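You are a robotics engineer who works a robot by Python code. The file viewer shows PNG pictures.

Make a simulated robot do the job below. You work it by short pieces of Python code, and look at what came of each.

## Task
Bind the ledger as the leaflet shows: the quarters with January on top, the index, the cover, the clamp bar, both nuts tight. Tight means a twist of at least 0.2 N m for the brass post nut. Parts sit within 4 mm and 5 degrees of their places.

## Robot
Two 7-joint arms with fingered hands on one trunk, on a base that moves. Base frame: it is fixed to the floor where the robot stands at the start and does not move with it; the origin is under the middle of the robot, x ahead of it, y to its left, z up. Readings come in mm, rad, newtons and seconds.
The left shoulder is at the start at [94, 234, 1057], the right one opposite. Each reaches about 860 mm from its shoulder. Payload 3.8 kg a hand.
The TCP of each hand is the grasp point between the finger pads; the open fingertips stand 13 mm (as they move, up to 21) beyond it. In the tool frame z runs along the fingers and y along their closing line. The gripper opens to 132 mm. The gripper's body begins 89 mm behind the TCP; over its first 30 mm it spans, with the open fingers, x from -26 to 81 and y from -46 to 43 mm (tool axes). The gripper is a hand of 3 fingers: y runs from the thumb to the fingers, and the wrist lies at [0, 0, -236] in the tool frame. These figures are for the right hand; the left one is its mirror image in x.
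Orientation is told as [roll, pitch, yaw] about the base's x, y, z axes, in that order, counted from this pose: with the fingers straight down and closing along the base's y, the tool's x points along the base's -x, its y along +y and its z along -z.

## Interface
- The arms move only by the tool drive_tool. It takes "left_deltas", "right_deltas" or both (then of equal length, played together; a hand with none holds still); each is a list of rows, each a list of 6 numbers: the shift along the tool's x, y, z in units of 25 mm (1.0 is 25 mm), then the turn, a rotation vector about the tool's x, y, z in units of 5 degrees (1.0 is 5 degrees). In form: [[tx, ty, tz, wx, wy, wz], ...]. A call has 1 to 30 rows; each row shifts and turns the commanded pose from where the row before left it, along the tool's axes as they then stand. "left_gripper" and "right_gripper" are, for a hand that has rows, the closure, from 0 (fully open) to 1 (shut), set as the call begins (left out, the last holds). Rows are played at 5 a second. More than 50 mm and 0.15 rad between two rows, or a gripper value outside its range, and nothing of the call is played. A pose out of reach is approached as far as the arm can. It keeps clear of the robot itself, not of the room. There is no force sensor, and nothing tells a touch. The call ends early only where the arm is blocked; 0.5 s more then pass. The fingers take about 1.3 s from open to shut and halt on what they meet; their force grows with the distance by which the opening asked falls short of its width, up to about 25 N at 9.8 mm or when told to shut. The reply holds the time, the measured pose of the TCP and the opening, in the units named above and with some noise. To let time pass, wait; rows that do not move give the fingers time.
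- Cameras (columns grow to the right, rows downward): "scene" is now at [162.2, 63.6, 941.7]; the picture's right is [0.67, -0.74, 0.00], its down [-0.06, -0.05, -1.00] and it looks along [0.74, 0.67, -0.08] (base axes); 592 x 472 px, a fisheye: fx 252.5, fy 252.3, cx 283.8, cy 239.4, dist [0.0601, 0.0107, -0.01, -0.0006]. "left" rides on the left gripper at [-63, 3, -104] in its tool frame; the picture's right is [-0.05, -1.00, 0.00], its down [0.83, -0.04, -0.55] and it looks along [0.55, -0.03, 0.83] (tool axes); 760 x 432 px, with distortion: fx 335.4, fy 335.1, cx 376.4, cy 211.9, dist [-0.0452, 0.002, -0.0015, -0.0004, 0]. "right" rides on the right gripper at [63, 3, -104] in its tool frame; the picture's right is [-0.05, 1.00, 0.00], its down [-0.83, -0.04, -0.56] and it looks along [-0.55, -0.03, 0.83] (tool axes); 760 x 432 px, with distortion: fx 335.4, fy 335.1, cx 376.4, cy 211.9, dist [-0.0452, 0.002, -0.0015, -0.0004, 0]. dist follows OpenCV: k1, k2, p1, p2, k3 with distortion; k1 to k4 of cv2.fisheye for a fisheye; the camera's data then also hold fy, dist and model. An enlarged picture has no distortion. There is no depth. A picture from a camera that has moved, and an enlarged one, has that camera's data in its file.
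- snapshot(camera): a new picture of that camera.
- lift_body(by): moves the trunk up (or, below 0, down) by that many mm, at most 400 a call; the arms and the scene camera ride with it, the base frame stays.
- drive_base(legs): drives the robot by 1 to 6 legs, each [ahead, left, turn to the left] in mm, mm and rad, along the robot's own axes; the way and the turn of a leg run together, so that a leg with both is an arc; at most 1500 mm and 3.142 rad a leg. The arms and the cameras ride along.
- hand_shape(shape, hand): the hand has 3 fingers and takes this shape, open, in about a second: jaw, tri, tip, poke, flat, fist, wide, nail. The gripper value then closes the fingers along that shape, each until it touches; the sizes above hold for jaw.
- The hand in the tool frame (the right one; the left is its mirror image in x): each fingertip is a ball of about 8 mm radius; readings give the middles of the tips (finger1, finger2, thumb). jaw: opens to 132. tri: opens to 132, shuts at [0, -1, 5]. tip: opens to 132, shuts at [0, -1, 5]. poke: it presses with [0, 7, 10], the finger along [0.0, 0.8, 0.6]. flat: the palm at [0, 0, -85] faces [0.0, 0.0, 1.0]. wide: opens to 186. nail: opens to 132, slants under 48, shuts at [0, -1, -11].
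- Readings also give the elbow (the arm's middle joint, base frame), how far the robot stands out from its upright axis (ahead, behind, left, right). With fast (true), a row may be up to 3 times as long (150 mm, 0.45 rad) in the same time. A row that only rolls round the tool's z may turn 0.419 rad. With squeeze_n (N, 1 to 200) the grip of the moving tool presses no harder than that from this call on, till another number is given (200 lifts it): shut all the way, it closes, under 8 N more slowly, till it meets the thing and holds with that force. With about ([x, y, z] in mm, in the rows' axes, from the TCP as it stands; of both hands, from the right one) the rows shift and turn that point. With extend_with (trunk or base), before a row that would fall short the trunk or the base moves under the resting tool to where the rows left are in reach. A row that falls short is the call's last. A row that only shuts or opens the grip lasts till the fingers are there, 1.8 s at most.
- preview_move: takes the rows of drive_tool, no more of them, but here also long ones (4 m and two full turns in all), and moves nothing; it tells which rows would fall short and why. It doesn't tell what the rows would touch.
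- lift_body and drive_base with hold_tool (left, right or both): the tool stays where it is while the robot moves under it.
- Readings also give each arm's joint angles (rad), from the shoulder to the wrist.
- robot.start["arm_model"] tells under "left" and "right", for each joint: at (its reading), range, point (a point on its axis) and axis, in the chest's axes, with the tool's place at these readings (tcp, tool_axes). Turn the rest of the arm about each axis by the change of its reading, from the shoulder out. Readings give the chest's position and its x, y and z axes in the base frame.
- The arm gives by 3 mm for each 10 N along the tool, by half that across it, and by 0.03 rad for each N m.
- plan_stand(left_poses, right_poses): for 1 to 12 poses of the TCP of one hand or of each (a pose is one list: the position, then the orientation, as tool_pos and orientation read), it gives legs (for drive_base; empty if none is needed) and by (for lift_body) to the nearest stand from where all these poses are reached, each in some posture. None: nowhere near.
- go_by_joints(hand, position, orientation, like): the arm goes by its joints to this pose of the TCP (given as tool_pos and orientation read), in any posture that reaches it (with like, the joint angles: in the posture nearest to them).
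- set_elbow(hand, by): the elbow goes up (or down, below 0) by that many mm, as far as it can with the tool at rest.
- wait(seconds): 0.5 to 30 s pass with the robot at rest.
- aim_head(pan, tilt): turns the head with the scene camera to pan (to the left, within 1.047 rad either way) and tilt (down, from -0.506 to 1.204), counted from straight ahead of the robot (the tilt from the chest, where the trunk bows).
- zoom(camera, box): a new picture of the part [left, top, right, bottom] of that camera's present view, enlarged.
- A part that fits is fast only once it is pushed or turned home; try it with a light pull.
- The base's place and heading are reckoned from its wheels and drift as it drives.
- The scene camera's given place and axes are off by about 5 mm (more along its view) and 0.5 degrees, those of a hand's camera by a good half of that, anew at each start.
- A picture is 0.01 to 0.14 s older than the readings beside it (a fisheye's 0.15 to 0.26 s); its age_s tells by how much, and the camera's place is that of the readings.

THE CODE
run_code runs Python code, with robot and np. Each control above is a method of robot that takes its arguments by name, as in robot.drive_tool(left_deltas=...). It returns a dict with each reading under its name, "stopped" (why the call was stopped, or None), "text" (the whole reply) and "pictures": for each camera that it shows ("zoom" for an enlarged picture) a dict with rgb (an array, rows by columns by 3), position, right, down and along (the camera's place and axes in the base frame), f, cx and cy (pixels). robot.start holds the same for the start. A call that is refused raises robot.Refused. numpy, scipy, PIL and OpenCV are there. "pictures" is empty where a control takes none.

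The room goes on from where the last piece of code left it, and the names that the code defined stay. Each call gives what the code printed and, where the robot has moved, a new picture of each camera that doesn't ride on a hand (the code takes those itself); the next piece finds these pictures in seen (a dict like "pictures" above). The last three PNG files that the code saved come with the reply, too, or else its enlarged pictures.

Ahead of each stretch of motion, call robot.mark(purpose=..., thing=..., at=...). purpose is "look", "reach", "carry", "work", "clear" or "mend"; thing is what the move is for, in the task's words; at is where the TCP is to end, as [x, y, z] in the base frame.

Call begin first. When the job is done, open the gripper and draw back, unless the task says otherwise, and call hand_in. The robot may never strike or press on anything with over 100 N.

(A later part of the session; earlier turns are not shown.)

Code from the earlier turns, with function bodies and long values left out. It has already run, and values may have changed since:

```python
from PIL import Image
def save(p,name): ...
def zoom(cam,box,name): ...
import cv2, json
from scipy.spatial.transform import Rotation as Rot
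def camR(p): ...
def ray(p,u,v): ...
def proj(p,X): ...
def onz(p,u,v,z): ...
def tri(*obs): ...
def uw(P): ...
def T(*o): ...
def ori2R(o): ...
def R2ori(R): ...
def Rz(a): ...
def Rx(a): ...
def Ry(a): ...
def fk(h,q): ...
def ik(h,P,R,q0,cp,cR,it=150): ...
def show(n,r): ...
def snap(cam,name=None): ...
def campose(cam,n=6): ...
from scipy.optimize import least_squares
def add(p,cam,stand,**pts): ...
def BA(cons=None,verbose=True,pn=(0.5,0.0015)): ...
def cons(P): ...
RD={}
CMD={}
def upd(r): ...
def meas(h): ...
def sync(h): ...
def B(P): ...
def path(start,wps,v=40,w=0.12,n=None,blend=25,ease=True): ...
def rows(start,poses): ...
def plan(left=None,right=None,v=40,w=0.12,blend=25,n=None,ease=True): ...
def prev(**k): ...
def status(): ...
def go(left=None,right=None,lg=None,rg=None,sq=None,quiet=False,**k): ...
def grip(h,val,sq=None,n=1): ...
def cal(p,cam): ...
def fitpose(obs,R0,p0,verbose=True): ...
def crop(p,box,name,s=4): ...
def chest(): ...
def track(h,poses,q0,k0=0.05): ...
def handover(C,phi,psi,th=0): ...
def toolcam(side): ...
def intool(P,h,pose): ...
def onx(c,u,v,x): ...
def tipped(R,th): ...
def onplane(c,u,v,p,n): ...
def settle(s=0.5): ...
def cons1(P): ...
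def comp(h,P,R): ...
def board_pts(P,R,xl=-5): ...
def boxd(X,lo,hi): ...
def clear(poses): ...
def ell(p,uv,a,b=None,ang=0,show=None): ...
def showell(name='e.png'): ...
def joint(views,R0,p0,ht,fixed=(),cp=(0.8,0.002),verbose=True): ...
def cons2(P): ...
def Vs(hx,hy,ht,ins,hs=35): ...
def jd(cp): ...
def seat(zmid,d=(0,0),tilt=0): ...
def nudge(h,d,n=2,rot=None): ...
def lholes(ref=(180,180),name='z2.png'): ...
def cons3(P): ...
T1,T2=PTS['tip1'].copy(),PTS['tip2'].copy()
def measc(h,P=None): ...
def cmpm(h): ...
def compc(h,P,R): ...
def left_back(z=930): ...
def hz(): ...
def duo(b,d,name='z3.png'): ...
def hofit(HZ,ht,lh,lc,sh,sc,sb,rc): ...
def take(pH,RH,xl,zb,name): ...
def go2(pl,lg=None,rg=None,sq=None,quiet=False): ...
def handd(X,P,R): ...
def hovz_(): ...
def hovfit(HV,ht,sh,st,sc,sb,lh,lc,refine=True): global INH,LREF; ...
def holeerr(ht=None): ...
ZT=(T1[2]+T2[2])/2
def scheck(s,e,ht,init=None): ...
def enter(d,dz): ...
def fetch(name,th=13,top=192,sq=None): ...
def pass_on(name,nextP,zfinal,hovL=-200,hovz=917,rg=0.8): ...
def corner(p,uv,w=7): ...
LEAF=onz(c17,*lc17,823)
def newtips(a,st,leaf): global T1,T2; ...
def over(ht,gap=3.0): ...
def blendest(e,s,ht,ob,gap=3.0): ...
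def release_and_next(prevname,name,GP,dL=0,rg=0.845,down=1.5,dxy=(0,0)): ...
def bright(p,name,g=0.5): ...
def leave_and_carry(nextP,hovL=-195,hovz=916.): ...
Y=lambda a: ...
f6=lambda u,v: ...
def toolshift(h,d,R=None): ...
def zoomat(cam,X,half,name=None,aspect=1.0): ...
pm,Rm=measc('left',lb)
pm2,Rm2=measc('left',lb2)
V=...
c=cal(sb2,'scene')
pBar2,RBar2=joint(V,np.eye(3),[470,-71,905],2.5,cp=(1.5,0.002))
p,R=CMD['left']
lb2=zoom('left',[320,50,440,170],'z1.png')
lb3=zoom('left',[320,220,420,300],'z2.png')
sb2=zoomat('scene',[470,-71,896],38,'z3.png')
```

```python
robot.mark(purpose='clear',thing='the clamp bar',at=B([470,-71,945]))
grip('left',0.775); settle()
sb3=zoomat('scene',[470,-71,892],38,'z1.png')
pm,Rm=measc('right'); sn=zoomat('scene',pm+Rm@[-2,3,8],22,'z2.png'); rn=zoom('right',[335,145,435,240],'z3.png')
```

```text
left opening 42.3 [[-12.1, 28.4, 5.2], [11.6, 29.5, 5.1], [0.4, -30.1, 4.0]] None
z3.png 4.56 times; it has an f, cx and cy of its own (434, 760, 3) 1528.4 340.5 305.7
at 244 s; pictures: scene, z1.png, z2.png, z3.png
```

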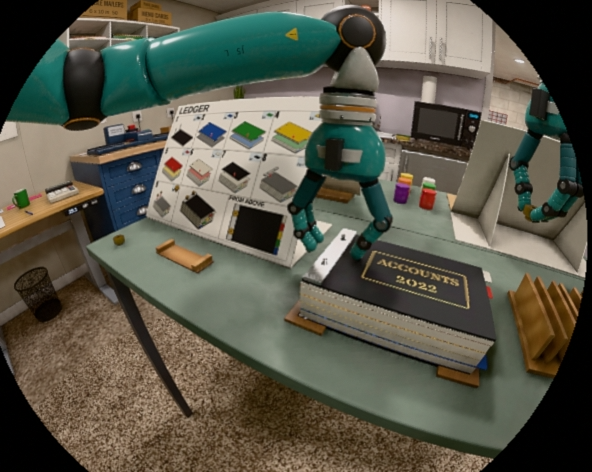

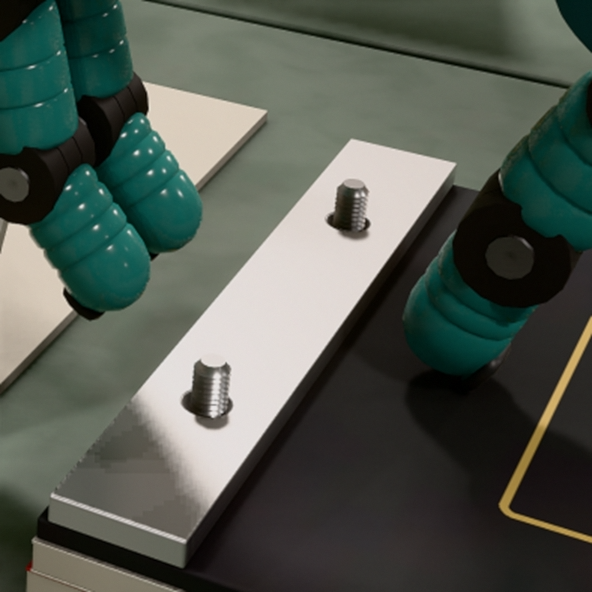

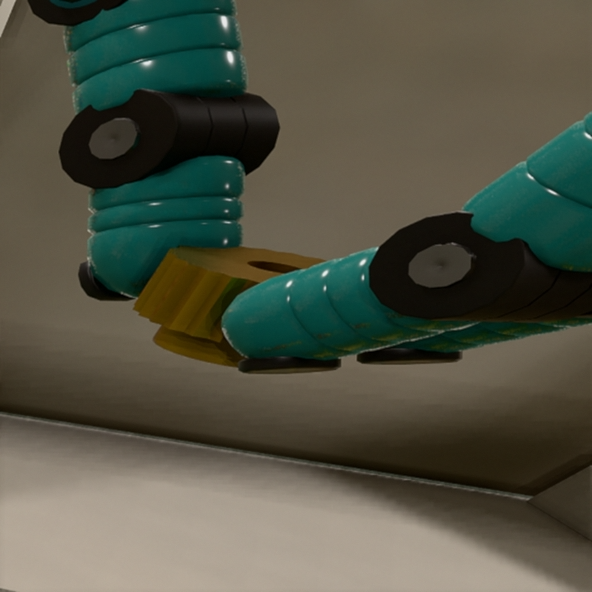

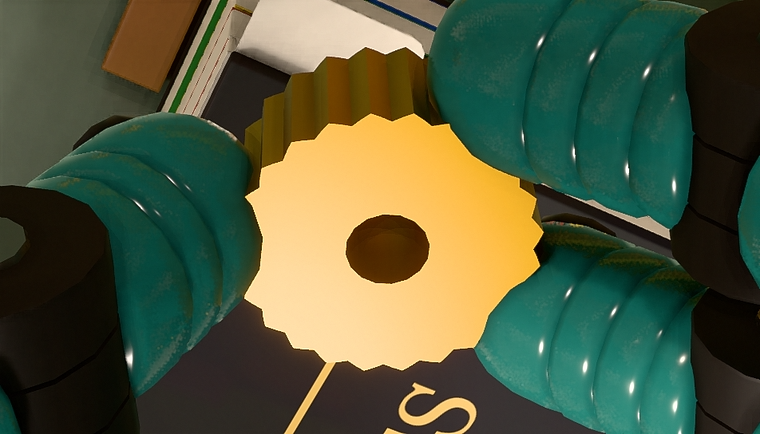

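```python
def nutfit(pic,h,top,bot,bore,R1=12.5,Hk=12.0,extra=(),free=False,p0=(0,2,0)):
    """pose of the nut's top centre and its axis, in the tool frame of that picture"""
    pm,Rm=measc(h,pic); c=intool(pic,h,(pm,Rm))
    top=[corner(pic,uv,3) for uv in top]; bot=[corner(pic,uv,3) for uv in bot]
    def model(x,k,z,R1):
        Rn=Rot.from_rotvec([x[3],x[4],0]).as_matrix(); a=x[5]+np.radians(15)*np.array(k)
        return x[:3]+np.stack([R1*np.cos(a),R1*np.sin(a),np.full(len(a),z)],1)@Rn.T
    o,d=ray(c,*bore); P0=o+d*(p0[2]-o[2])/d[2]
    def ang(uv,z):
        o,d=ray(c,*uv); X=o+d*(P0[2]+z-o[2])/d[2]-P0; return np.arctan2(X[1],X[0])
    at=np.array([ang(uv,0) for uv in top]); ph=np.angle(np.exp(24j*at).sum())/24; kt=np.round((at-ph)/np.radians(15))
    ub=np.array(bot); kb=[kt[np.argmin(np.abs(np.array(top)[:,0]-u[0])+0.25*np.abs(np.array(top)[:,1]-u[1]))] for u in ub]
    def f(x):
        r1,hk=(x[6],x[7]) if free else (R1,Hk)
        r=np.r_[(proj(c,model(x,kt,0,r1))-top).ravel(),(proj(c,model(x,kb,hk,r1))-bot).ravel() if len(bot) else [],(proj(c,x[:3])[0]-bore)*0.7]
        if free: r=np.r_[r,x[3:5]*3000-free[0]*3000,(x[2]-free[1])*30]
        return r
    s=least_squares(f,np.r_[P0,0,0,ph,([R1,Hk] if free else [])],x_scale=[1,1,1,.02,.02,.02]+([1,1] if free else []),loss='soft_l1')
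    x=s.x; ax=Rot.from_rotvec([x[3],x[4],0]).as_matrix()[:,2]; sd=np.sqrt(np.diag(np.linalg.inv(s.jac.T@s.jac)))
    print('k',kt,kb,'rms',np.sqrt((s.fun**2).mean()).round(2),'max',np.abs(s.fun).max().round(1)); print('top centre',x[:3].round(2),'tilt deg',np.degrees(x[3:5]).round(2),'+-',np.degrees(sd[3:5]).round(2),x[6:])
    return x[:3],ax,x[5]
top=[(372,113),(412,114),(330,123),(291,142),(261,167),(244,195),(244,297),(263,327),(294,350),(331,364),(372,369),(415,366),(543,231),(538,199)]
bot=[(366,47),(403,48),(328,56),(291,74),(263,98)]
NP,NA,_=nutfit(rn,'right',top,bot,(387,248.5))
im=np.asarray(rn['rgb']).astype(np.uint8).copy()
pm,Rm=measc('right',rn); c=intool(rn,'right',(pm,Rm))
Rn=Rot.align_vectors([NA],[[0,0,1]])[0].as_matrix()
for z in(0,12):
    for k in range(24):
        a=_+np.radians(15*k); u=proj(c,NP+Rn@[12.5*np.cos(a),12.5*np.sin(a),z])[0]; cv2.circle(im,(int(round(u[0])),int(round(u[1]))),2,(255,0,255) if z==0 else (0,255,255),-1)
Image.fromarray(im).save('z1.png')
im=np.asarray(sn['rgb']).astype(np.uint8).copy(); c=cal(sn,'scene')
for z,r_ in((0,12.5),(12,12.5),(18,8),(0,3.3)):
    for k in range(24):
        a=_+np.radians(15*k); u=proj(c,pm+Rm@(NP+Rn@[r_*np.cos(a),r_*np.sin(a),z]))[0]; cv2.circle(im,(int(round(u[0])),int(round(u[1]))),1,(255,0,255) if z==0 else (0,255,255),-1)
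Image.fromarray(im).crop((90,200,390,420)).resize((900,660),Image.BICUBIC).save('z2.png')
```

```text
k [  0.   1.  -1.  -2.  -3.  -4.  -7.  -8.  -9. -10. -11.  12.   6.   5.] [np.float64(0.0), np.float64(1.0), np.float64(-1.0), np.float64(-2.0), np.float64(-3.0)] rms 2.62 max 9.4
top centre [-3.04  1.63  2.51] tilt deg [1.23 0.6 ] +- [0.37 0.29] []
at 244 s; pictures: z1.png, z2.png
```

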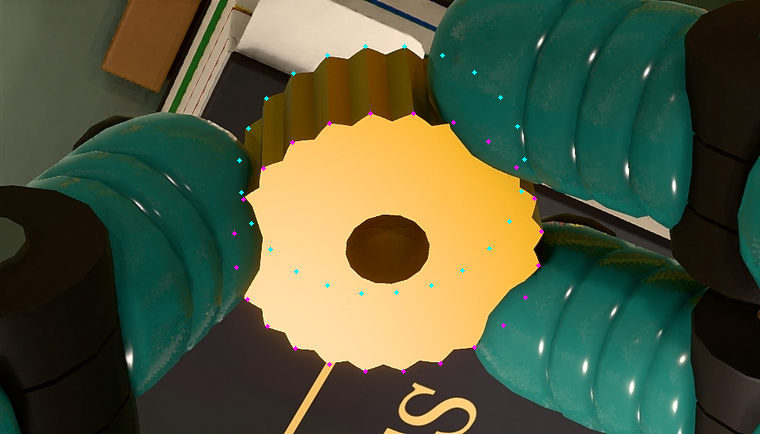

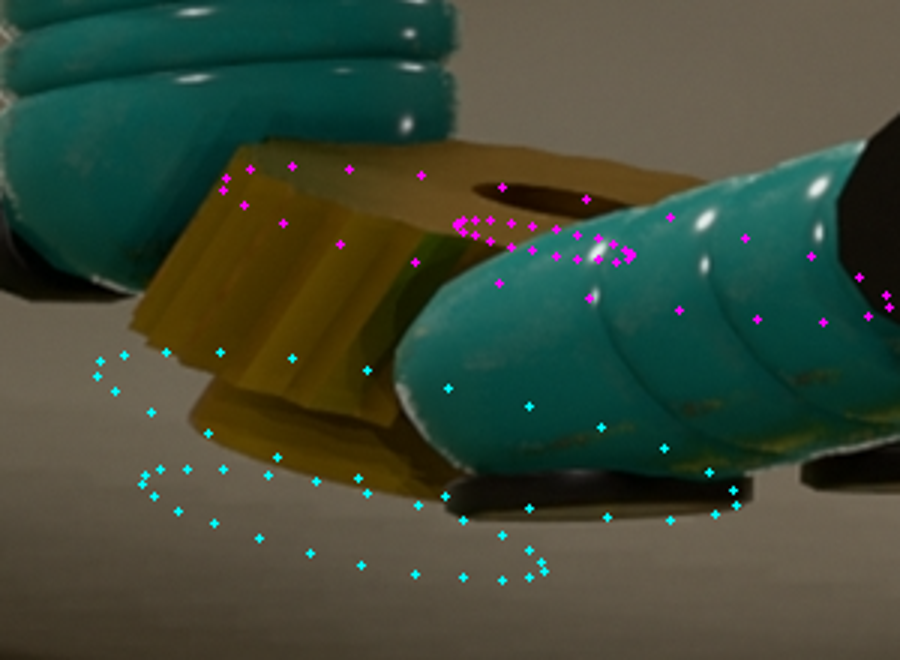

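```python
NP,NA,_=nutfit(rn,'right',top[:9]+top[12:],bot,(387,248.5),R1=12.25,Hk=11.7)
NUT={'right':(NP,NA)}; NH=17.5
def nutpose(h,post,gap,yaw,d=(0,0)):
    P,A_=NUT[h]; Rt=Y(yaw)@Rot.align_vectors([[0,0,1]],[A_])[0].as_matrix()
    return np.array([post[0]+d[0],post[1]+d[1],ZT+gap+NH])-Rt@P,Rt
T1=np.array([435.4,-70.7,ZT]); T2=np.array([505.3,-70.9,ZT])
pL,RL_=CMD['left']
l=path(CMD['left'],[(pL+[0,0,55],RL_),(np.array([425,60,960.]),Y(0.45)),(np.array([380,358,925.]),Y(1.4)),(np.array([380,358,885.]),Y(1.57))],v=34,w=0.13,blend=22)
tg=nutpose('right',T1,31,2.72); tg=(tg[0]+[1,1.3,-3],tg[1])
r=[CMD['right']]*4+path(CMD['right'],[(tg[0]+[10,-40,25],Y(2.6)),tg],v=24,w=0.1)
n=max(len(l),len(r)); l+=[l[-1]]*(n-len(l)); r+=[r[-1]]*(n-len(r))
print([round(np.linalg.norm(a[0]-b[0])) for a,b in zip(l,r)])
print(robot.preview_move(left_deltas=rows(CMD['left'],l),right_deltas=rows(CMD['right'],r))['text'])
```

```text
k [ 0.  1. -1. -2. -3. -4. -7. -8. -9.  6.  5.] [np.float64(0.0), np.float64(1.0), np.float64(-1.0), np.float64(-2.0), np.float64(-3.0)] rms 1.19 max 2.7
top centre [-1.59  1.54  0.13] tilt deg [1.54 0.45] +- [0.33 0.3 ] []
[262, 256, 270, 302, 327, 342, 353, 365, 376, 387, 399, 410, 422, 434, 446, 452, 440, 435]
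every row is in reach
left fingertips at the last pose, as now bent (base frame): [[0.0, 508.0, 882.0], [17.0, 491.0, 882.0], [51.0, 540.0, 884.0]]
right fingertips at the last pose, as now bent (base frame): [[382.0, 242.0, 943.0], [360.0, 231.0, 942.0], [361.0, 266.0, 942.0]]
at 244 s; pictures: scene
```

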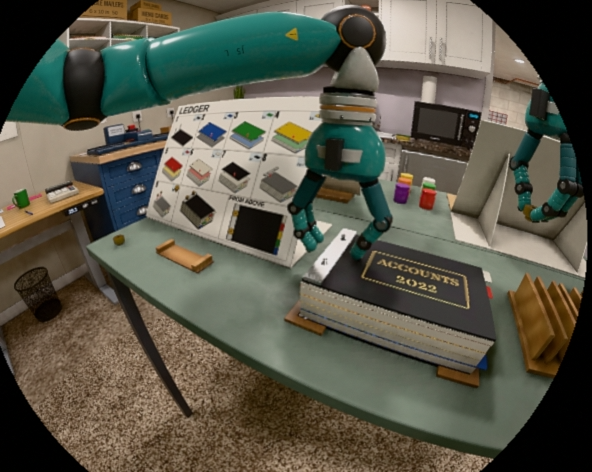

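```python
robot.mark(purpose='carry',thing='the first post nut',at=B(nutpose('right',T1,-3,2.72)[0]))
go2({'left':l,'right':r}); settle(); cmpm('right'); cmpm('left')
RP=snap('right','r.png'); rp=zoom('right',[325,110,445,240],'z1.png'); sp=zoomat('scene',T1+[10,0,22],40,'z2.png')
print(proj(cal(RP,'right'),[T1,T2]),proj(cal(rp,'right'),T1),proj(cal(sp,'scene'),[T1,T2]))
```

```text
t 247.7 rows 18
left [376.5 357.4 888.1] err [-3.5 -0.6  3.1] [ 0.46 -0.11  0.4 ] open 42.9 q [0.744, 1.662, -0.859, 1.581, -1.456, 1.271, 0.112]
right [435.6 -70.5 946.7] err [-2.9 -1.9  2.8] [-0.06  0.16 -0.15] open 16.3 q [1.789, 0.222, -1.367, 1.213, 1.653, -1.517, -2.908]
right cam [436.1 -70.9 946.7] read-cam [-0.5  0.2  0. ] [ 0.08  0.05 -0.01] cam-cmd [-2.4 -2.2  2.8] [-0.01  0.11 -0.15]
left cam [375.4 356.4 890.4] read-cam [ 0.9  1.  -2. ] [ 0.19  0.02 -0.05] cam-cmd [-4.6 -1.6  5.4] [ 0.22 -0.19  0.34]
z1.png 3.32 times; it has an f, cx and cy of its own (434, 760, 3) 1115.2 351.0 340.5
[[378.397 144.014]
 [295.11   -8.094]] [[357.668 114.365]] [[254.527 440.93 ]
 [390.621 270.943]]
at 248 s; pictures: scene, r.png, z1.png, z2.png
```

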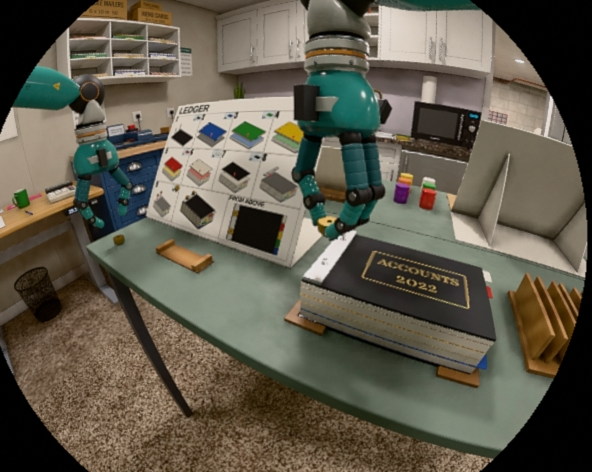

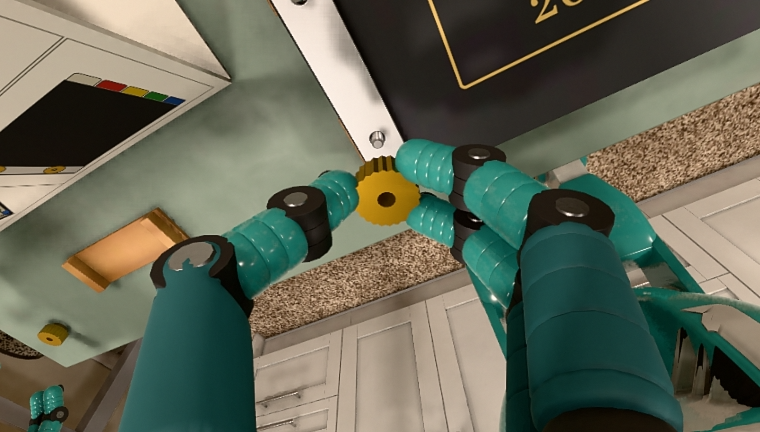

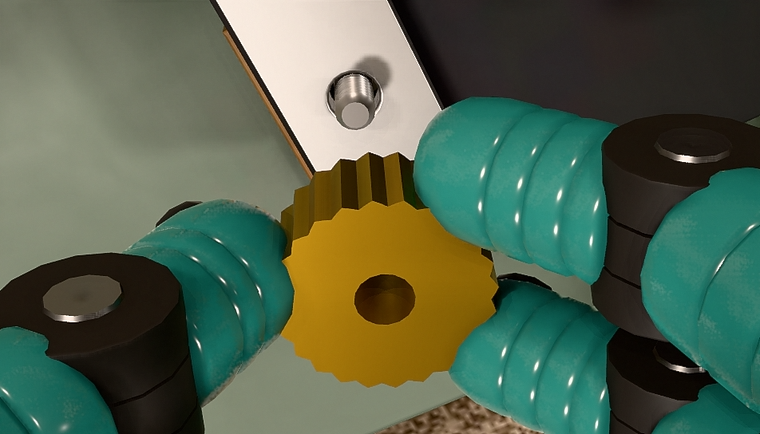

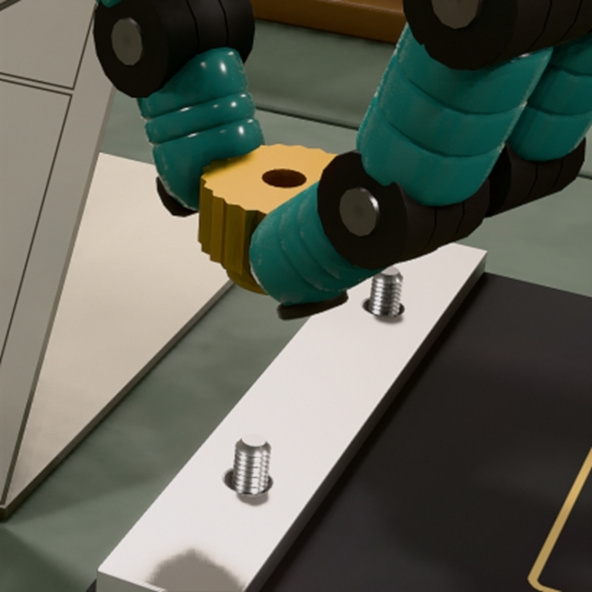

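```python
b_r=ell(rp,(384.5,298.5),30,25); t_r=ell(rp,(355,114.5),13,12.5); b_s=ell(sp,(284,178),22,9); t_s=ell(sp,(253.5,440),12,6); showell()
cr,cs_=cal(rp,'right'),cal(sp,'scene')
Bn,e1=tri((cr,*b_r),(cs_,*b_s)); Tp,e2=tri((cr,*t_r),(cs_,*t_s)); print(Bn,e1,Tp,e2,'bore - tip',Bn-Tp)
pm,Rm=measc('right',rp); print('bore in tool',Rm.T@(Bn-pm),'axis',Rm@NA,'bottom - tip',Bn+Rm@NA*NH-Tp)
o,d=ray(cs_,224,248); print('knurl/collar px',proj(cs_,[Bn+[0,0,-12]+12.25*np.array([-0.32,0.95,0]),Bn+[0,0,-17.5]+9*np.array([-0.32,0.95,0]),Bn+[0,0,-17.5]+9*np.array([-0.95,-0.32,0])]))
```

```text
[434.06  -71.612 946.614] [0.015 0.015] [435.521 -70.344 898.523] [0.099 0.099] bore - tip [-1.461 -1.268 48.09 ]
bore in tool [-1.53   1.525  0.114] axis [-0.002 -0.    -1.   ] bottom - tip [-1.496 -1.271 30.592]
knurl/collar px [[196.434 241.455]
 [214.96  274.801]
 [270.447 307.765]]
at 248 s; pictures: e.png
```

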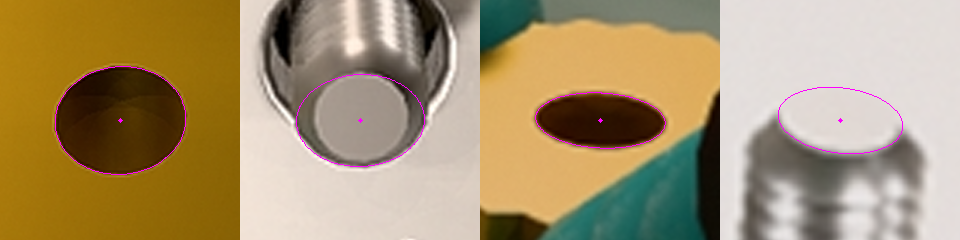

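```python
def track_pt(P0,P1,X,cam,half=14,search=10):
    """find in P1 the patch that lies round X (on a level plane) in P0"""
    c0,c1=cal(P0,cam),cal(P1,cam); u1=proj(c1,X)[0]; s=4; n=(half+search)*s
    gy,gx=np.mgrid[-n:n+1,-n:n+1]/s
    cs=[onz(c1,u1[0]+a,u1[1]+b,X[2]) for a in(-20,0,20) for b in(-20,0,20)]
    Hh,_=cv2.findHomography(np.array([[a,b] for a in(-20,0,20) for b in(-20,0,20)],float),proj(c0,cs))
    m=cv2.perspectiveTransform(np.stack([gx,gy],-1).reshape(1,-1,2),Hh)[0].reshape(*gx.shape,2).astype(np.float32)
    g=lambda P: cv2.cvtColor(np.asarray(P['rgb']).astype(np.uint8),cv2.COLOR_RGB2GRAY).astype(np.float32)
    A=cv2.remap(g(P0),m[...,0],m[...,1],cv2.INTER_CUBIC); Bm=cv2.remap(g(P1),(gx+u1[0]).astype(np.float32),(gy+u1[1]).astype(np.float32),cv2.INTER_CUBIC)
    k=search*s; rr=cv2.matchTemplate(Bm,A[k:-k,k:-k],cv2.TM_CCOEFF_NORMED); _,q,_,loc=cv2.minMaxLoc(rr)
    return u1+(np.array(loc)-k)/s,q
cR0=cal(RP,'right'); FE=[onz(cR0,464,87,885.3),onz(cR0,229,80,824),onz(cR0,160,212,832),onz(cR0,555,8,885.3)]
REF=dict(RP=RP,Tp=Tp,Bn=Bn,cam=cr['position'].copy(),bs=b_s,ts=t_s,sp=sp)
robot.mark(purpose='carry',thing='the first post nut',at=B(nutpose('right',T1,-3,2.72)[0]))
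p,R=CMD['right']; go(right=[(p+[1.5,1.3,-10],R),(p+[1.5,1.3,-27.6],R)],v=8,blend=8,quiet=True); settle()
RP2=snap('right','r.png'); sp2=zoomat('scene',T1+[10,0,10],32,'z2.png')
def camshift(P0,P1,FE,cam):
    ob=[]
    for X in FE:
        u=proj(cal(P1,cam),X)[0]
        if 22<u[0]<738 and 22<u[1]<410:
            uv,q=track_pt(P0,P1,X,cam); print(np.round(u,1),np.round(uv-u,2),round(q,2))
            if q>0.75: ob.append((X,uv))
    c=cal(P1,cam)
    def f(x):
        d=dict(c); d['position']=c['position']+x[:3]; d['right'],d['down'],d['along']=(Rot.from_rotvec(x[3:]*0.0015).as_matrix()@camR(c)).T
        return np.r_[np.concatenate([(proj(d,X)[0]-uv)/0.3 for X,uv in ob]),x[:3]/1.3,x[3:]]
    s=least_squares(f,np.zeros(6)); print('shift',s.x.round(2),'res',s.fun[:-6].round(1)); return s.x[:3]
dsh=camshift(RP,RP2,FE,'right')
pm2,Rm2=measc('right',RP2); Bn2=pm2+dsh+Rm2@(Rm.T@(Bn-pm)); print('bottom - tip',Bn2+Rm2@NA*NH-Tp,'scene pred',proj(cal(sp2,'scene'),[Bn2,Tp]))
```

```text
[489.7 107.5] [-1.5  -0.25] 0.99
[218.8  93.6] [0.5  0.25] 0.96
[145.8 235.5] [ 0.25 -1.25] 0.96
shift [ 0.11 -0.31  1.15  0.04 -0.11  0.55] res [-0.2  0.4 -0.3 -1.5  0.8  1.3]
bottom - tip [1.135 1.27  3.   ] scene pred [[263.47  250.026]
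 [256.063 389.93 ]]
at 250 s; pictures: scene, r.png, z2.png
```

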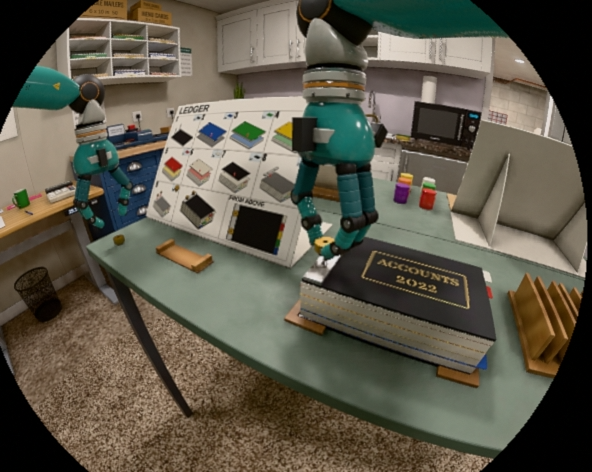

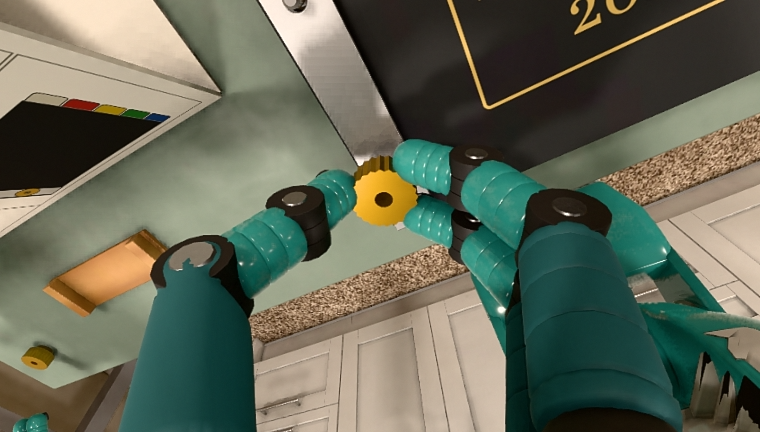

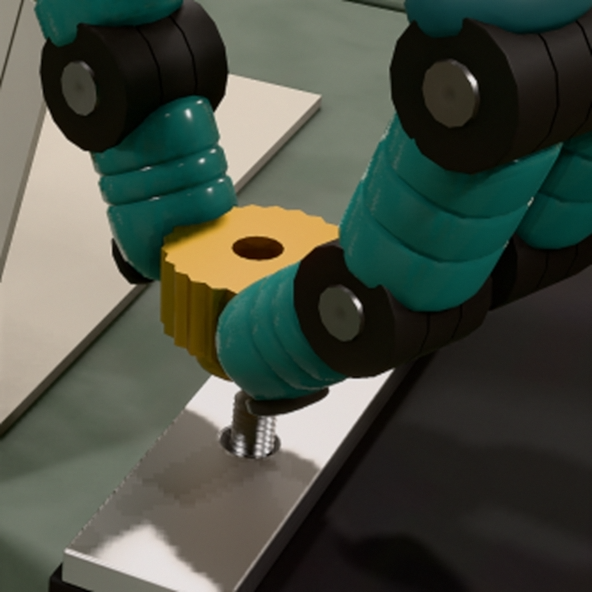

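```python
rp2=zoom('right',[325,110,445,240],'z1.png')
b_r=ell(rp2,(374.5,298.5),30,25); b_s=ell(sp2,(258,248),26,11); showell()
cr=cal(rp2,'right'); cr['position']=cr['position']+dsh; cs_=cal(sp2,'scene')
Bn2,e1=tri((cr,*b_r),(cs_,*b_s)); print(Bn2,e1,'bottom - tip',Bn2+Rm2@NA*NH-Tp, 'in tool',Rm2.T@(Bn2-pm2-dsh))
print('post foot px',proj(cs_,Tp-[0,0,8]),'leaf',proj(cs_,LEAF),corner(sp2,(320,96)),proj(cal(sp,'scene'),LEAF)); print(RD['right_fingertips'],RD['right_opening'])
```

```text
z1.png 3.32 times; it has an f, cx and cy of its own (434, 760, 3) 1115.2 351.0 340.5
[437.076 -68.118 918.859] [0.018 0.018] bottom - tip [1.508 2.237 2.835] in tool [-1.587  0.486  0.251]
post foot px [[251.166 439.659]] leaf [[320.428  93.794]] (321.2098083496094, 95.1531982421875) [[305.029 198.999]]
[[12.6, 13.5, 4.8], [-12.2, 15.8, 5.1], [0.7, -15.9, 4.8]] 15.5
at 250 s; pictures: z1.png, e.png
```

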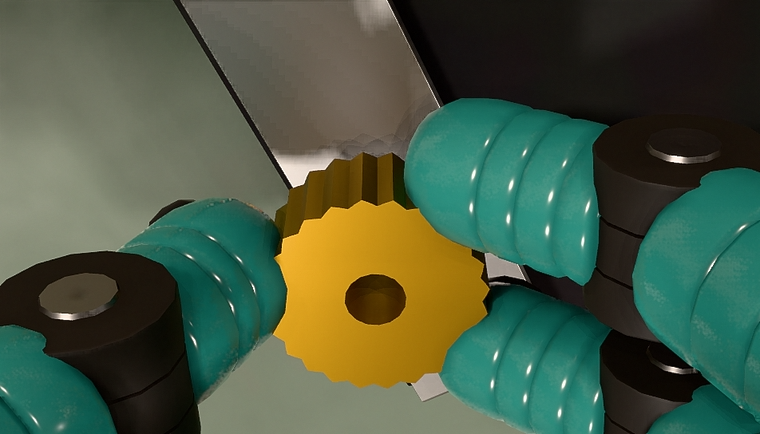

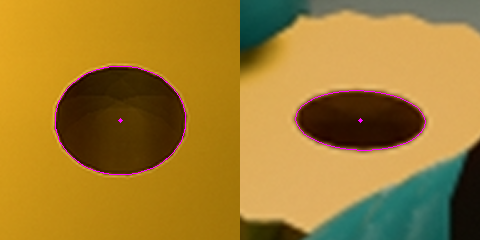

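```python
def nutcheck(h,P0,FE,Tp,box=[325,110,445,240]):
    P1=snap(h); dsh=camshift(P0,P1,FE,h); z=robot.zoom(camera=h,box=box)['pictures']['zoom']; pm,Rm=measc(h,P1)
    c=cal(z,h); c['position']=c['position']+dsh; X=pm+dsh+Rm@NUT[h][0]
    s=zoomat('scene',Tp+[10,0,10],32,'z2.png'); cs_=cal(s,'scene')
    u=proj(c,X)[0]; v=proj(cs_,X)[0]
    def dark(p,u,r):
        g=cv2.GaussianBlur(np.asarray(p['rgb']).astype(np.float32)[...,0],(0,0),r*0.35); x0,y0=int(u[0]),int(u[1]); w=g[y0-r//2:y0+r//2+1,x0-r//2:x0+r//2+1]; j=np.unravel_index(w.argmin(),w.shape); return (x0-r//2+j[1],y0-r//2+j[0])
    b1=ell(z,dark(z,u,30),30,25); b2=ell(s,dark(s,v,24),26,11); showell(); save(z,'z1.png')
    Bn,e=tri((c,*b1),(cs_,*b2)); NUT[h]=(Rm.T@(Bn-pm-dsh),NUT[h][1]); off=Bn+Rm@NUT[h][1]*NH-Tp
    print('ray gap',e.round(2),'bottom - tip',off.round(2),'in tool',NUT[h][0].round(2),'px',np.round(b1,1)); return off
NUT['right']=(Rm2.T@(Bn2-pm2-dsh),NA)
nudge('right',[-1.5,-2.2,-0.8],n=2); settle(); off=nutcheck('right',RP,FE,Tp)
```

```text
[484.7 106.6] [-2.75  0.5 ] 0.99
[215.4  93. ] [-1.25  0.75] 0.96
[143.2 235. ] [-1.   -0.25] 0.95
shift [-0.12 -0.99  0.44 -0.12 -0.02  0.22] res [-0.1  0.3 -0.  -1.1  0.4  0.9]
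ray gap [0.04 0.04] bottom - tip [-0.13 -0.3   2.33] in tool [-1.73  0.76  0.35] px [377.2 299.9]
at 252 s; pictures: scene, z2.png, e.png, z1.png
```

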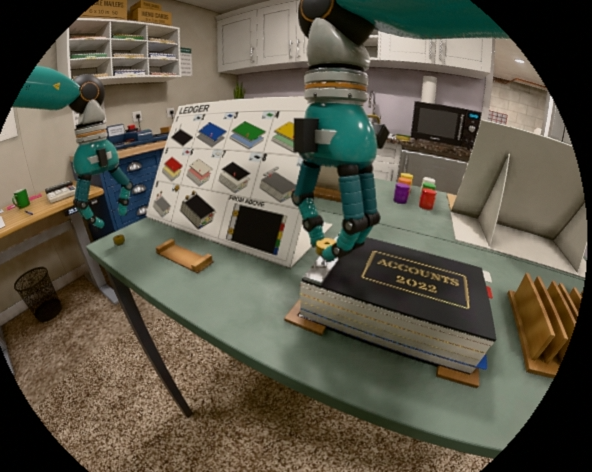

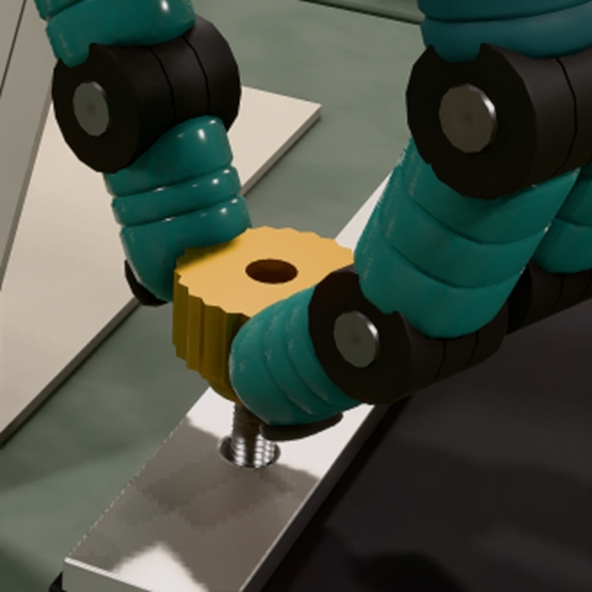

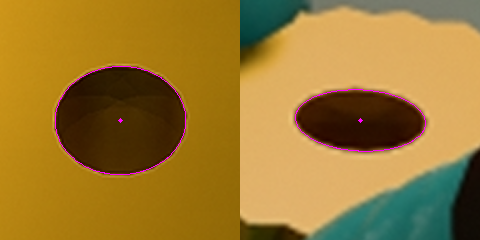

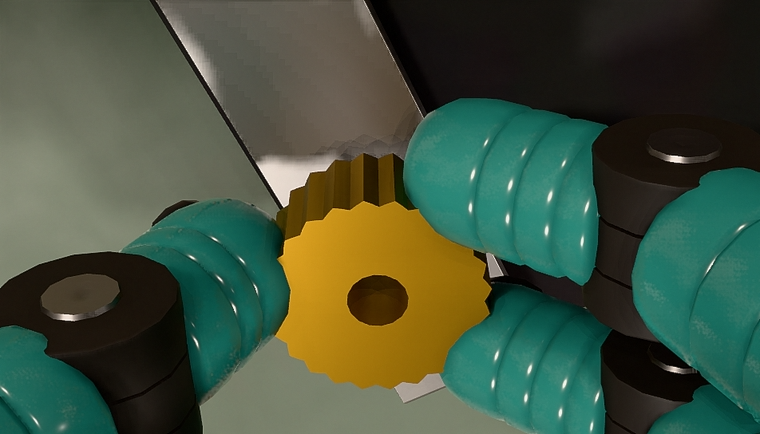

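```python
nudge('right',[0,0.2,-6.0],n=3); settle(); off=nutcheck('right',RP,FE,Tp); cmpm('right'); print(RD['right_fingertips'])
```

```text
[489.2 113.4] [-2.   -1.25] 0.99
[210.9  97.4] [-0.25 -0.25] 0.94
[138.4 241.6] [-0.25 -1.5 ] 0.93
shift [-0.34 -0.39  1.05 -0.05 -0.05  0.22] res [-0.2  0.5 -0.1 -1.7  0.6  1.3]
ray gap [0.04 0.04] bottom - tip [ 0.15 -0.04 -3.63] in tool [-1.67  0.68  0.12] px [377.  300.1]
right cam [437.9 -70.1 911.4] read-cam [ 0.2 -0.5  1.6] [ 0.1  -0.02  0.06] cam-cmd [-0.6 -0.7  1.9] [ 0.06  0.14 -0.16]
[[12.6, 13.5, 4.8], [-12.2, 15.8, 5.1], [0.7, -15.9, 4.8]]
at 253 s; pictures: scene, z2.png, e.png, z1.png
```

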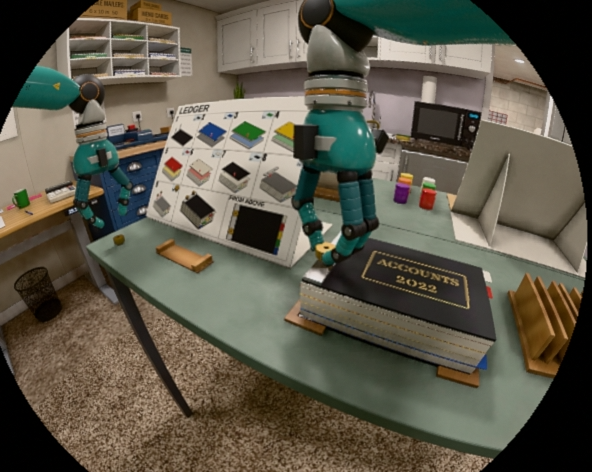

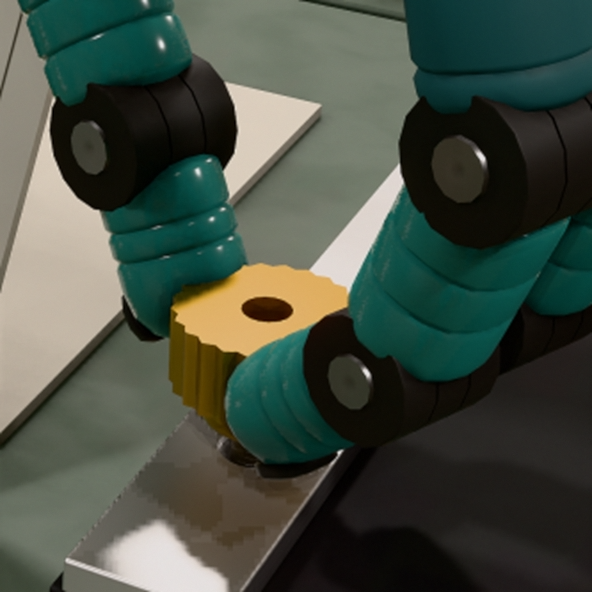

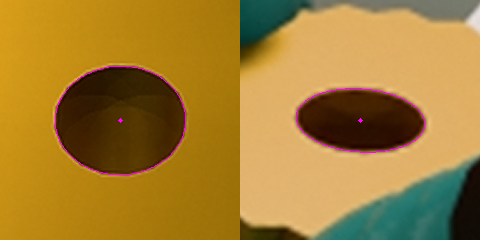

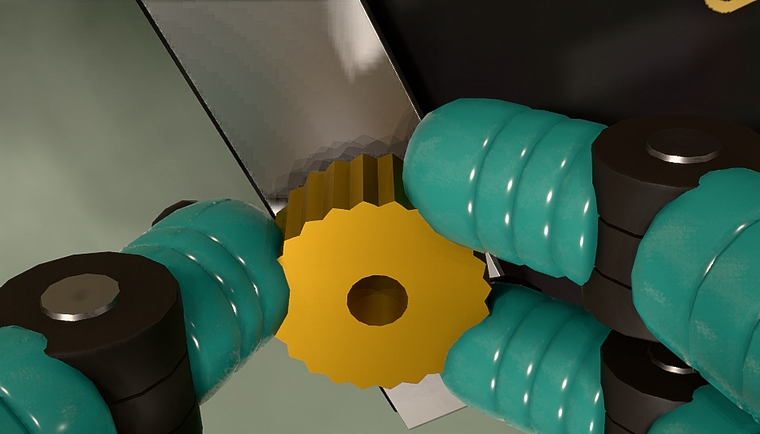

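```python
print(NUT, CMD)
status()
```

```text
{'right': (array([-1.673,  0.677,  0.125]), array([ 0.008, -0.027,  1.   ]))} {'left': (array([380., 358., 885.]), array([[-0.001, -1.   ,  0.   ],
       [-1.   ,  0.001,  0.   ],
       [ 0.   ,  0.   , -1.   ]])), 'right': (array([438.485, -69.339, 909.498]), array([[ 0.912, -0.409, -0.018],
       [-0.409, -0.912, -0.021],
       [-0.008,  0.027, -1.   ]]))}
left [376.2 357.6 888.5] err [-3.8 -0.4  3.5] [ 0.4  -0.17  0.29] open 42.9 q [0.742, 1.663, -0.859, 1.583, -1.454, 1.269, 0.11]
right [438.  -70.5 913. ] err [-0.5 -1.2  3.5] [ 0.17  0.12 -0.1 ] open 15.6 q [1.735, 0.197, -1.395, 1.194, 1.607, -1.475, -2.915]
at 253 s; pictures: none, as the robot has not moved
```

```python
P=snap('right','a.png'); z=zoom('right',[285,80,485,280],'b.png'); s=zoomat('scene',Tp+[10,0,10],40,'c.png')
print(RD['right_fingertips'], RD['right_elbow'])
print({k:v for k,v in RD.items() if k not in ('pictures','text')})
```

```text
b.png 2.15 times; it has an f, cx and cy of its own (434, 760, 3) 720.9 360.9 286.4
[[12.6, 13.5, 4.8], [-12.2, 15.8, 5.1], [0.7, -15.9, 4.8]] [497.4, -9.1, 1181.3]
{'stopped': None, 'time_s': 253.0, 'left_tool_pos': [27.4, 518.3, 888.5], 'left_orientation': [-0.003, -0.007, 2.333], 'left_opening': 42.9, 'left_shape': 'wide', 'left_fingertips': [[-12.1, 28.4, 5.2], [11.6, 29.5, 5.1], [0.4, -30.1, 4.0]], 'left_joint angles': [0.742, 1.663, -0.859, 1.583, -1.454, 1.269, 0.11], 'left_elbow': [-180.9, 316.8, 1208.4], 'right_tool_pos': [366.6, 249.9, 913.0], 'right_orientation': [0.025, -0.011, -2.807], 'right_opening': 15.6, 'right_shape': 'tri', 'right_fingertips': [[12.6, 13.5, 4.8], [-12.2, 15.8, 5.1], [0.7, -15.9, 4.8]], 'right_joint angles': [1.735, 0.197, -1.395, 1.194, 1.607, -1.475, -2.915], 'right_elbow':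 [497.4, -9.1, 1181.3], 'trunk travel left (down, up)': [-475.0, 6.0], 'robot x, y, heading': [143.5, -144.0, 0.791], 'stands out': [521.0, 280.0, 632.0, 311.0], 'chest position': [133.1, -150.7, 1179.2], 'chest axes': [[0.6948, 0.7031, -0.1516], [-0.7113, 0.7029, -0.0001], [0.1065, 0.1079, 0.9884]], 'head pan, tilt': [0.497, 0.499], "left joints allow a turn about the tool's z of": [2.967, -2.793], "right joints allow a turn about the tool's z of": [5.934, 0.0]}
at 253 s; pictures: a.png, b.png, c.png
```

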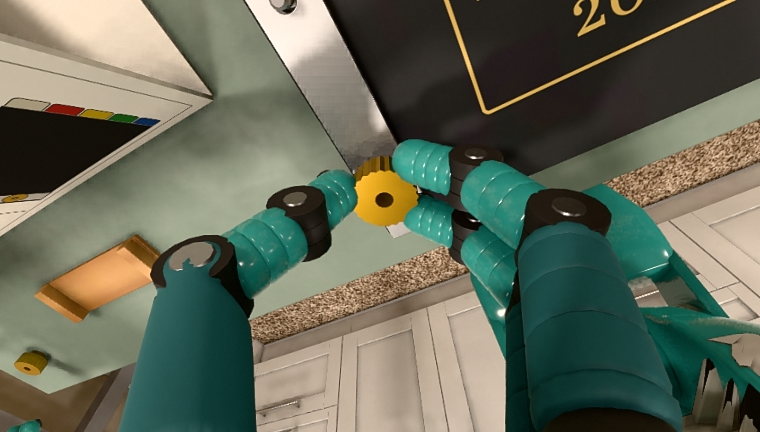

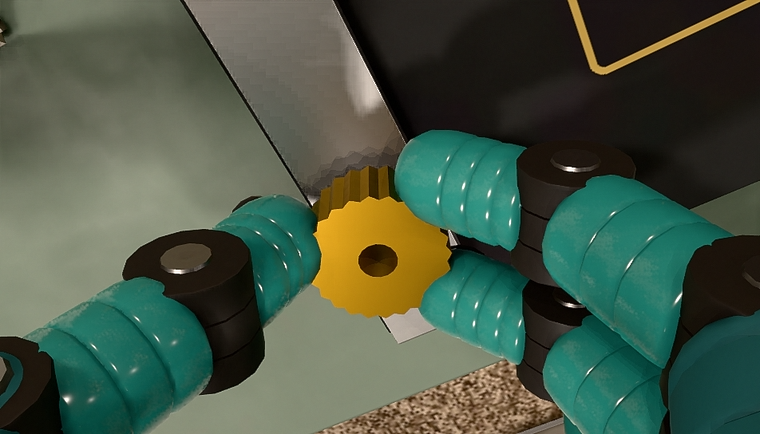

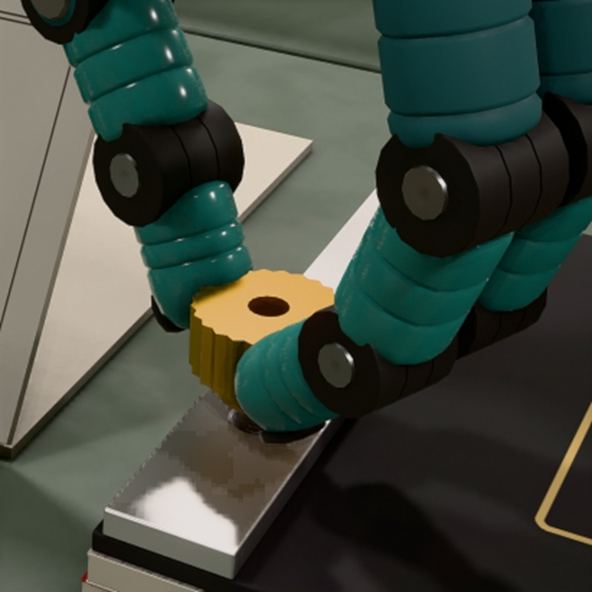

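```python
def screw(h,ang,dz,n=None,d=(0,0),w=0.25):
    """turn the commanded pose about the vertical through the nut (ang<0 = clockwise from above), sinking by dz"""
    p,R=CMD[h]; C=p+R@NUT[h][0]
    n=n or int(np.ceil(abs(ang)/w))+1
    t=np.linspace(0,n,n*20+1); sp=np.minimum(1,np.minimum(t,n-t)/1.0*0.7+0.3); u=np.r_[0,np.cumsum(sp[1:]+sp[:-1])]; u=(u/u[-1])[20::20]
    out=[]
    for x in u:
        Q=Rot.from_rotvec([0,0,ang*x]).as_matrix(); out.append((C+Q@(p-C)+np.array([d[0],d[1],dz])*x,Q@R))
    return out
robot.mark(purpose='work',thing='brass post nut on the near post',at=B(CMD['right'][0]+[0,0,-2]))
nudge('right',[0,0,-2.0]); settle(); status()
off=nutcheck('right',RP,FE,Tp)
```

```text
left [376.4 357.7 888.4] err [-3.6 -0.3  3.4] [ 0.4  -0.06  0.29] open 42.9 q [0.742, 1.663, -0.859, 1.583, -1.454, 1.269, 0.11]
right [438.  -69.3 908.8] err [-0.5  0.1  1.3] [ 0.22  0.1  -0.39] open 15.7 q [1.731, 0.197, -1.396, 1.196, 1.602, -1.47, -2.913]
[489.8 113.6] [-0.25  0.  ] 0.99
[209.2  97.9] [0.5 0. ] 0.93
[136.7 243. ] [ 0.25 -1.75] 0.92
shift [ 0.21 -0.08  0.59  0.78  0.28  1.23] res [-0.6  0.   0.4 -1.9  0.5  2.3]
ray gap [0.02 0.02] bottom - tip [ 0.21  0.02 -5.84] in tool [-1.54  0.75  0.11] px [377.5 299.2]
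at 254 s; pictures: scene, z2.png, e.png, z1.png
```

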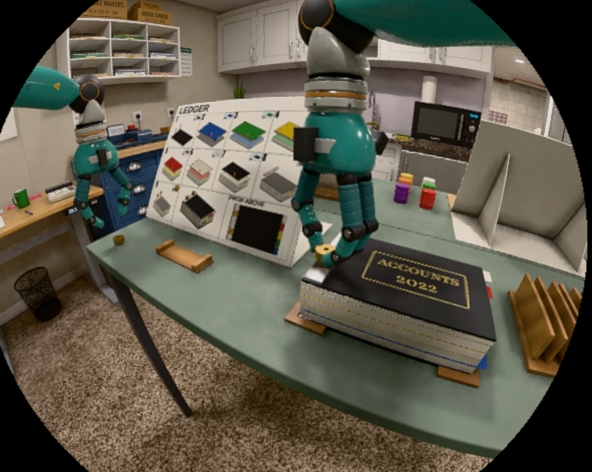

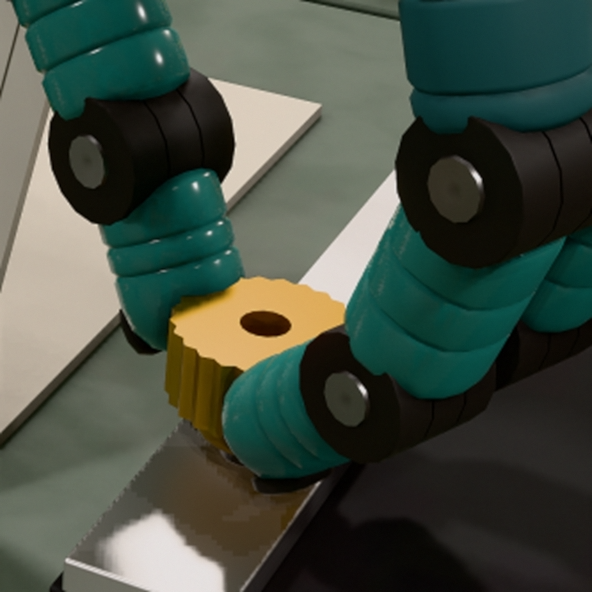

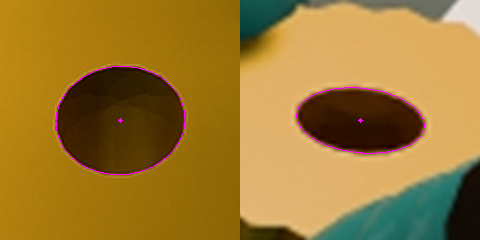

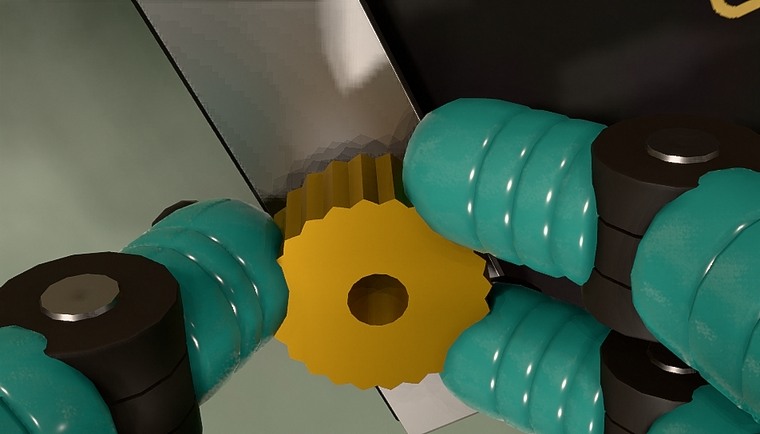

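```python
nudge('right',[0,0,-1.6]); settle(); status()
off=nutcheck('right',RP,FE,Tp)
```

```text
left [376.3 357.6 888.3] err [-3.7 -0.4  3.3] [ 0.4  -0.06  0.29] open 42.9 q [0.742, 1.663, -0.859, 1.583, -1.454, 1.269, 0.11]
right [437.9 -69.2 908.6] err [-0.6  0.1  2.7] [ 0.22  0.1  -0.39] open 15.7 q [1.73, 0.197, -1.396, 1.196, 1.602, -1.47, -2.913]
[490.1 113.7] [-0.5   0.25] 0.99
[209.3  98. ] [0.5 0. ] 0.93
[136.9 243.1] [ 0.   -1.75] 0.92
shift [ 0.25 -0.14  0.62  0.73  0.23  1.6 ] res [-0.5 -0.   0.  -1.7  0.8  2.3]
ray gap [0. 0.] bottom - tip [ 0.25  0.01 -5.81] in tool [-1.55  0.79 -0.07] px [377.7 300.3]
at 255 s; pictures: scene, z2.png, e.png, z1.png
```

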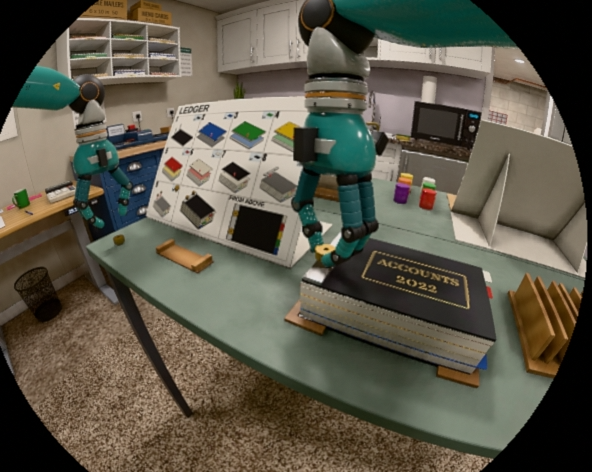

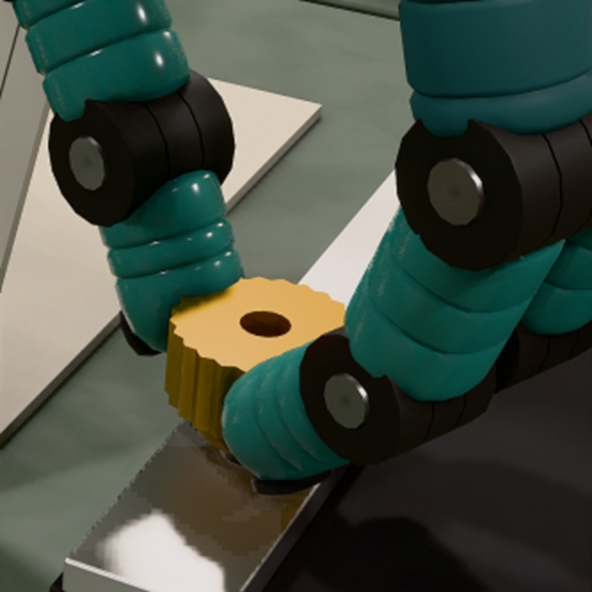

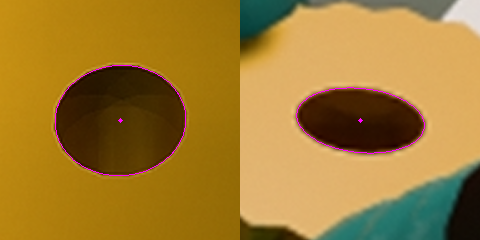

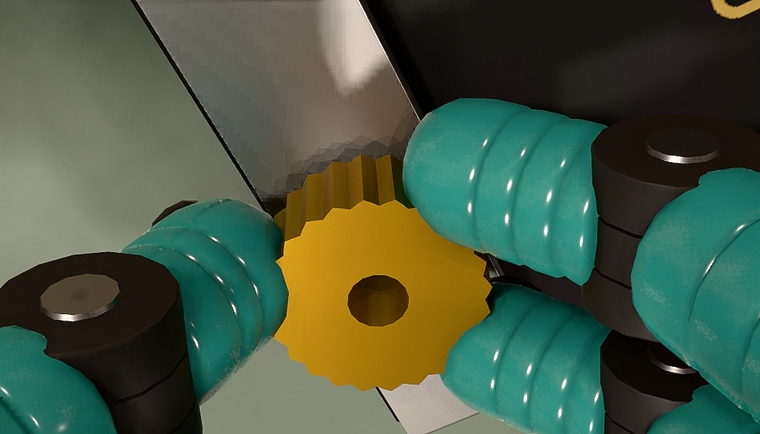

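```python
pl=screw('right',-np.pi,-0.4)
r=robot.preview_move(right_deltas=rows(CMD['right'],pl)); print(r['text'][:500])
Z0=robot.zoom(camera='right',box=[325,140,445,260])['pictures']['zoom']
if 'short' not in r['text'] or True:
    robot.mark(purpose='work',thing='brass post nut on the near post',at=B(pl[-1][0]))
    go2({'right':pl}); print(RD['right_fingertips'])
    P=snap('right','a.png'); Z1=zoom('right',[325,140,445,260],'b.png'); s=zoomat('scene',Tp+[10,0,10],32,'c.png')
```

```text
every row is in reach
right fingertips at the last pose, as now bent (base frame): [[348.0, 256.0, 905.0], [370.0, 267.0, 904.0], [369.0, 233.0, 904.0]]
t 258.4 rows 14
left [377.7 357.4 889.9] err [-2.3 -0.6  4.9] [ 0.4  -0.17  0.29] open 42.9 q [0.742, 1.667, -0.857, 1.587, -1.452, 1.269, 0.11]
right [433.8 -71.7 909.8] err [-1.2 -2.1  4.3] [-0.36  0.15 -0.48] open 15.4 q [1.775, 0.244, -1.47, 1.292, 1.635, -1.372, 0.291]
[[12.6, 13.5, 4.8], [-12.2, 15.8, 5.1], [0.7, -15.9, 4.8]]
b.png 3.60 times; it has an f, cx and cy of its own (434, 760, 3) 1208.6 348.8 259.9
at 258 s; pictures: scene, a.png, b.png, c.png
```

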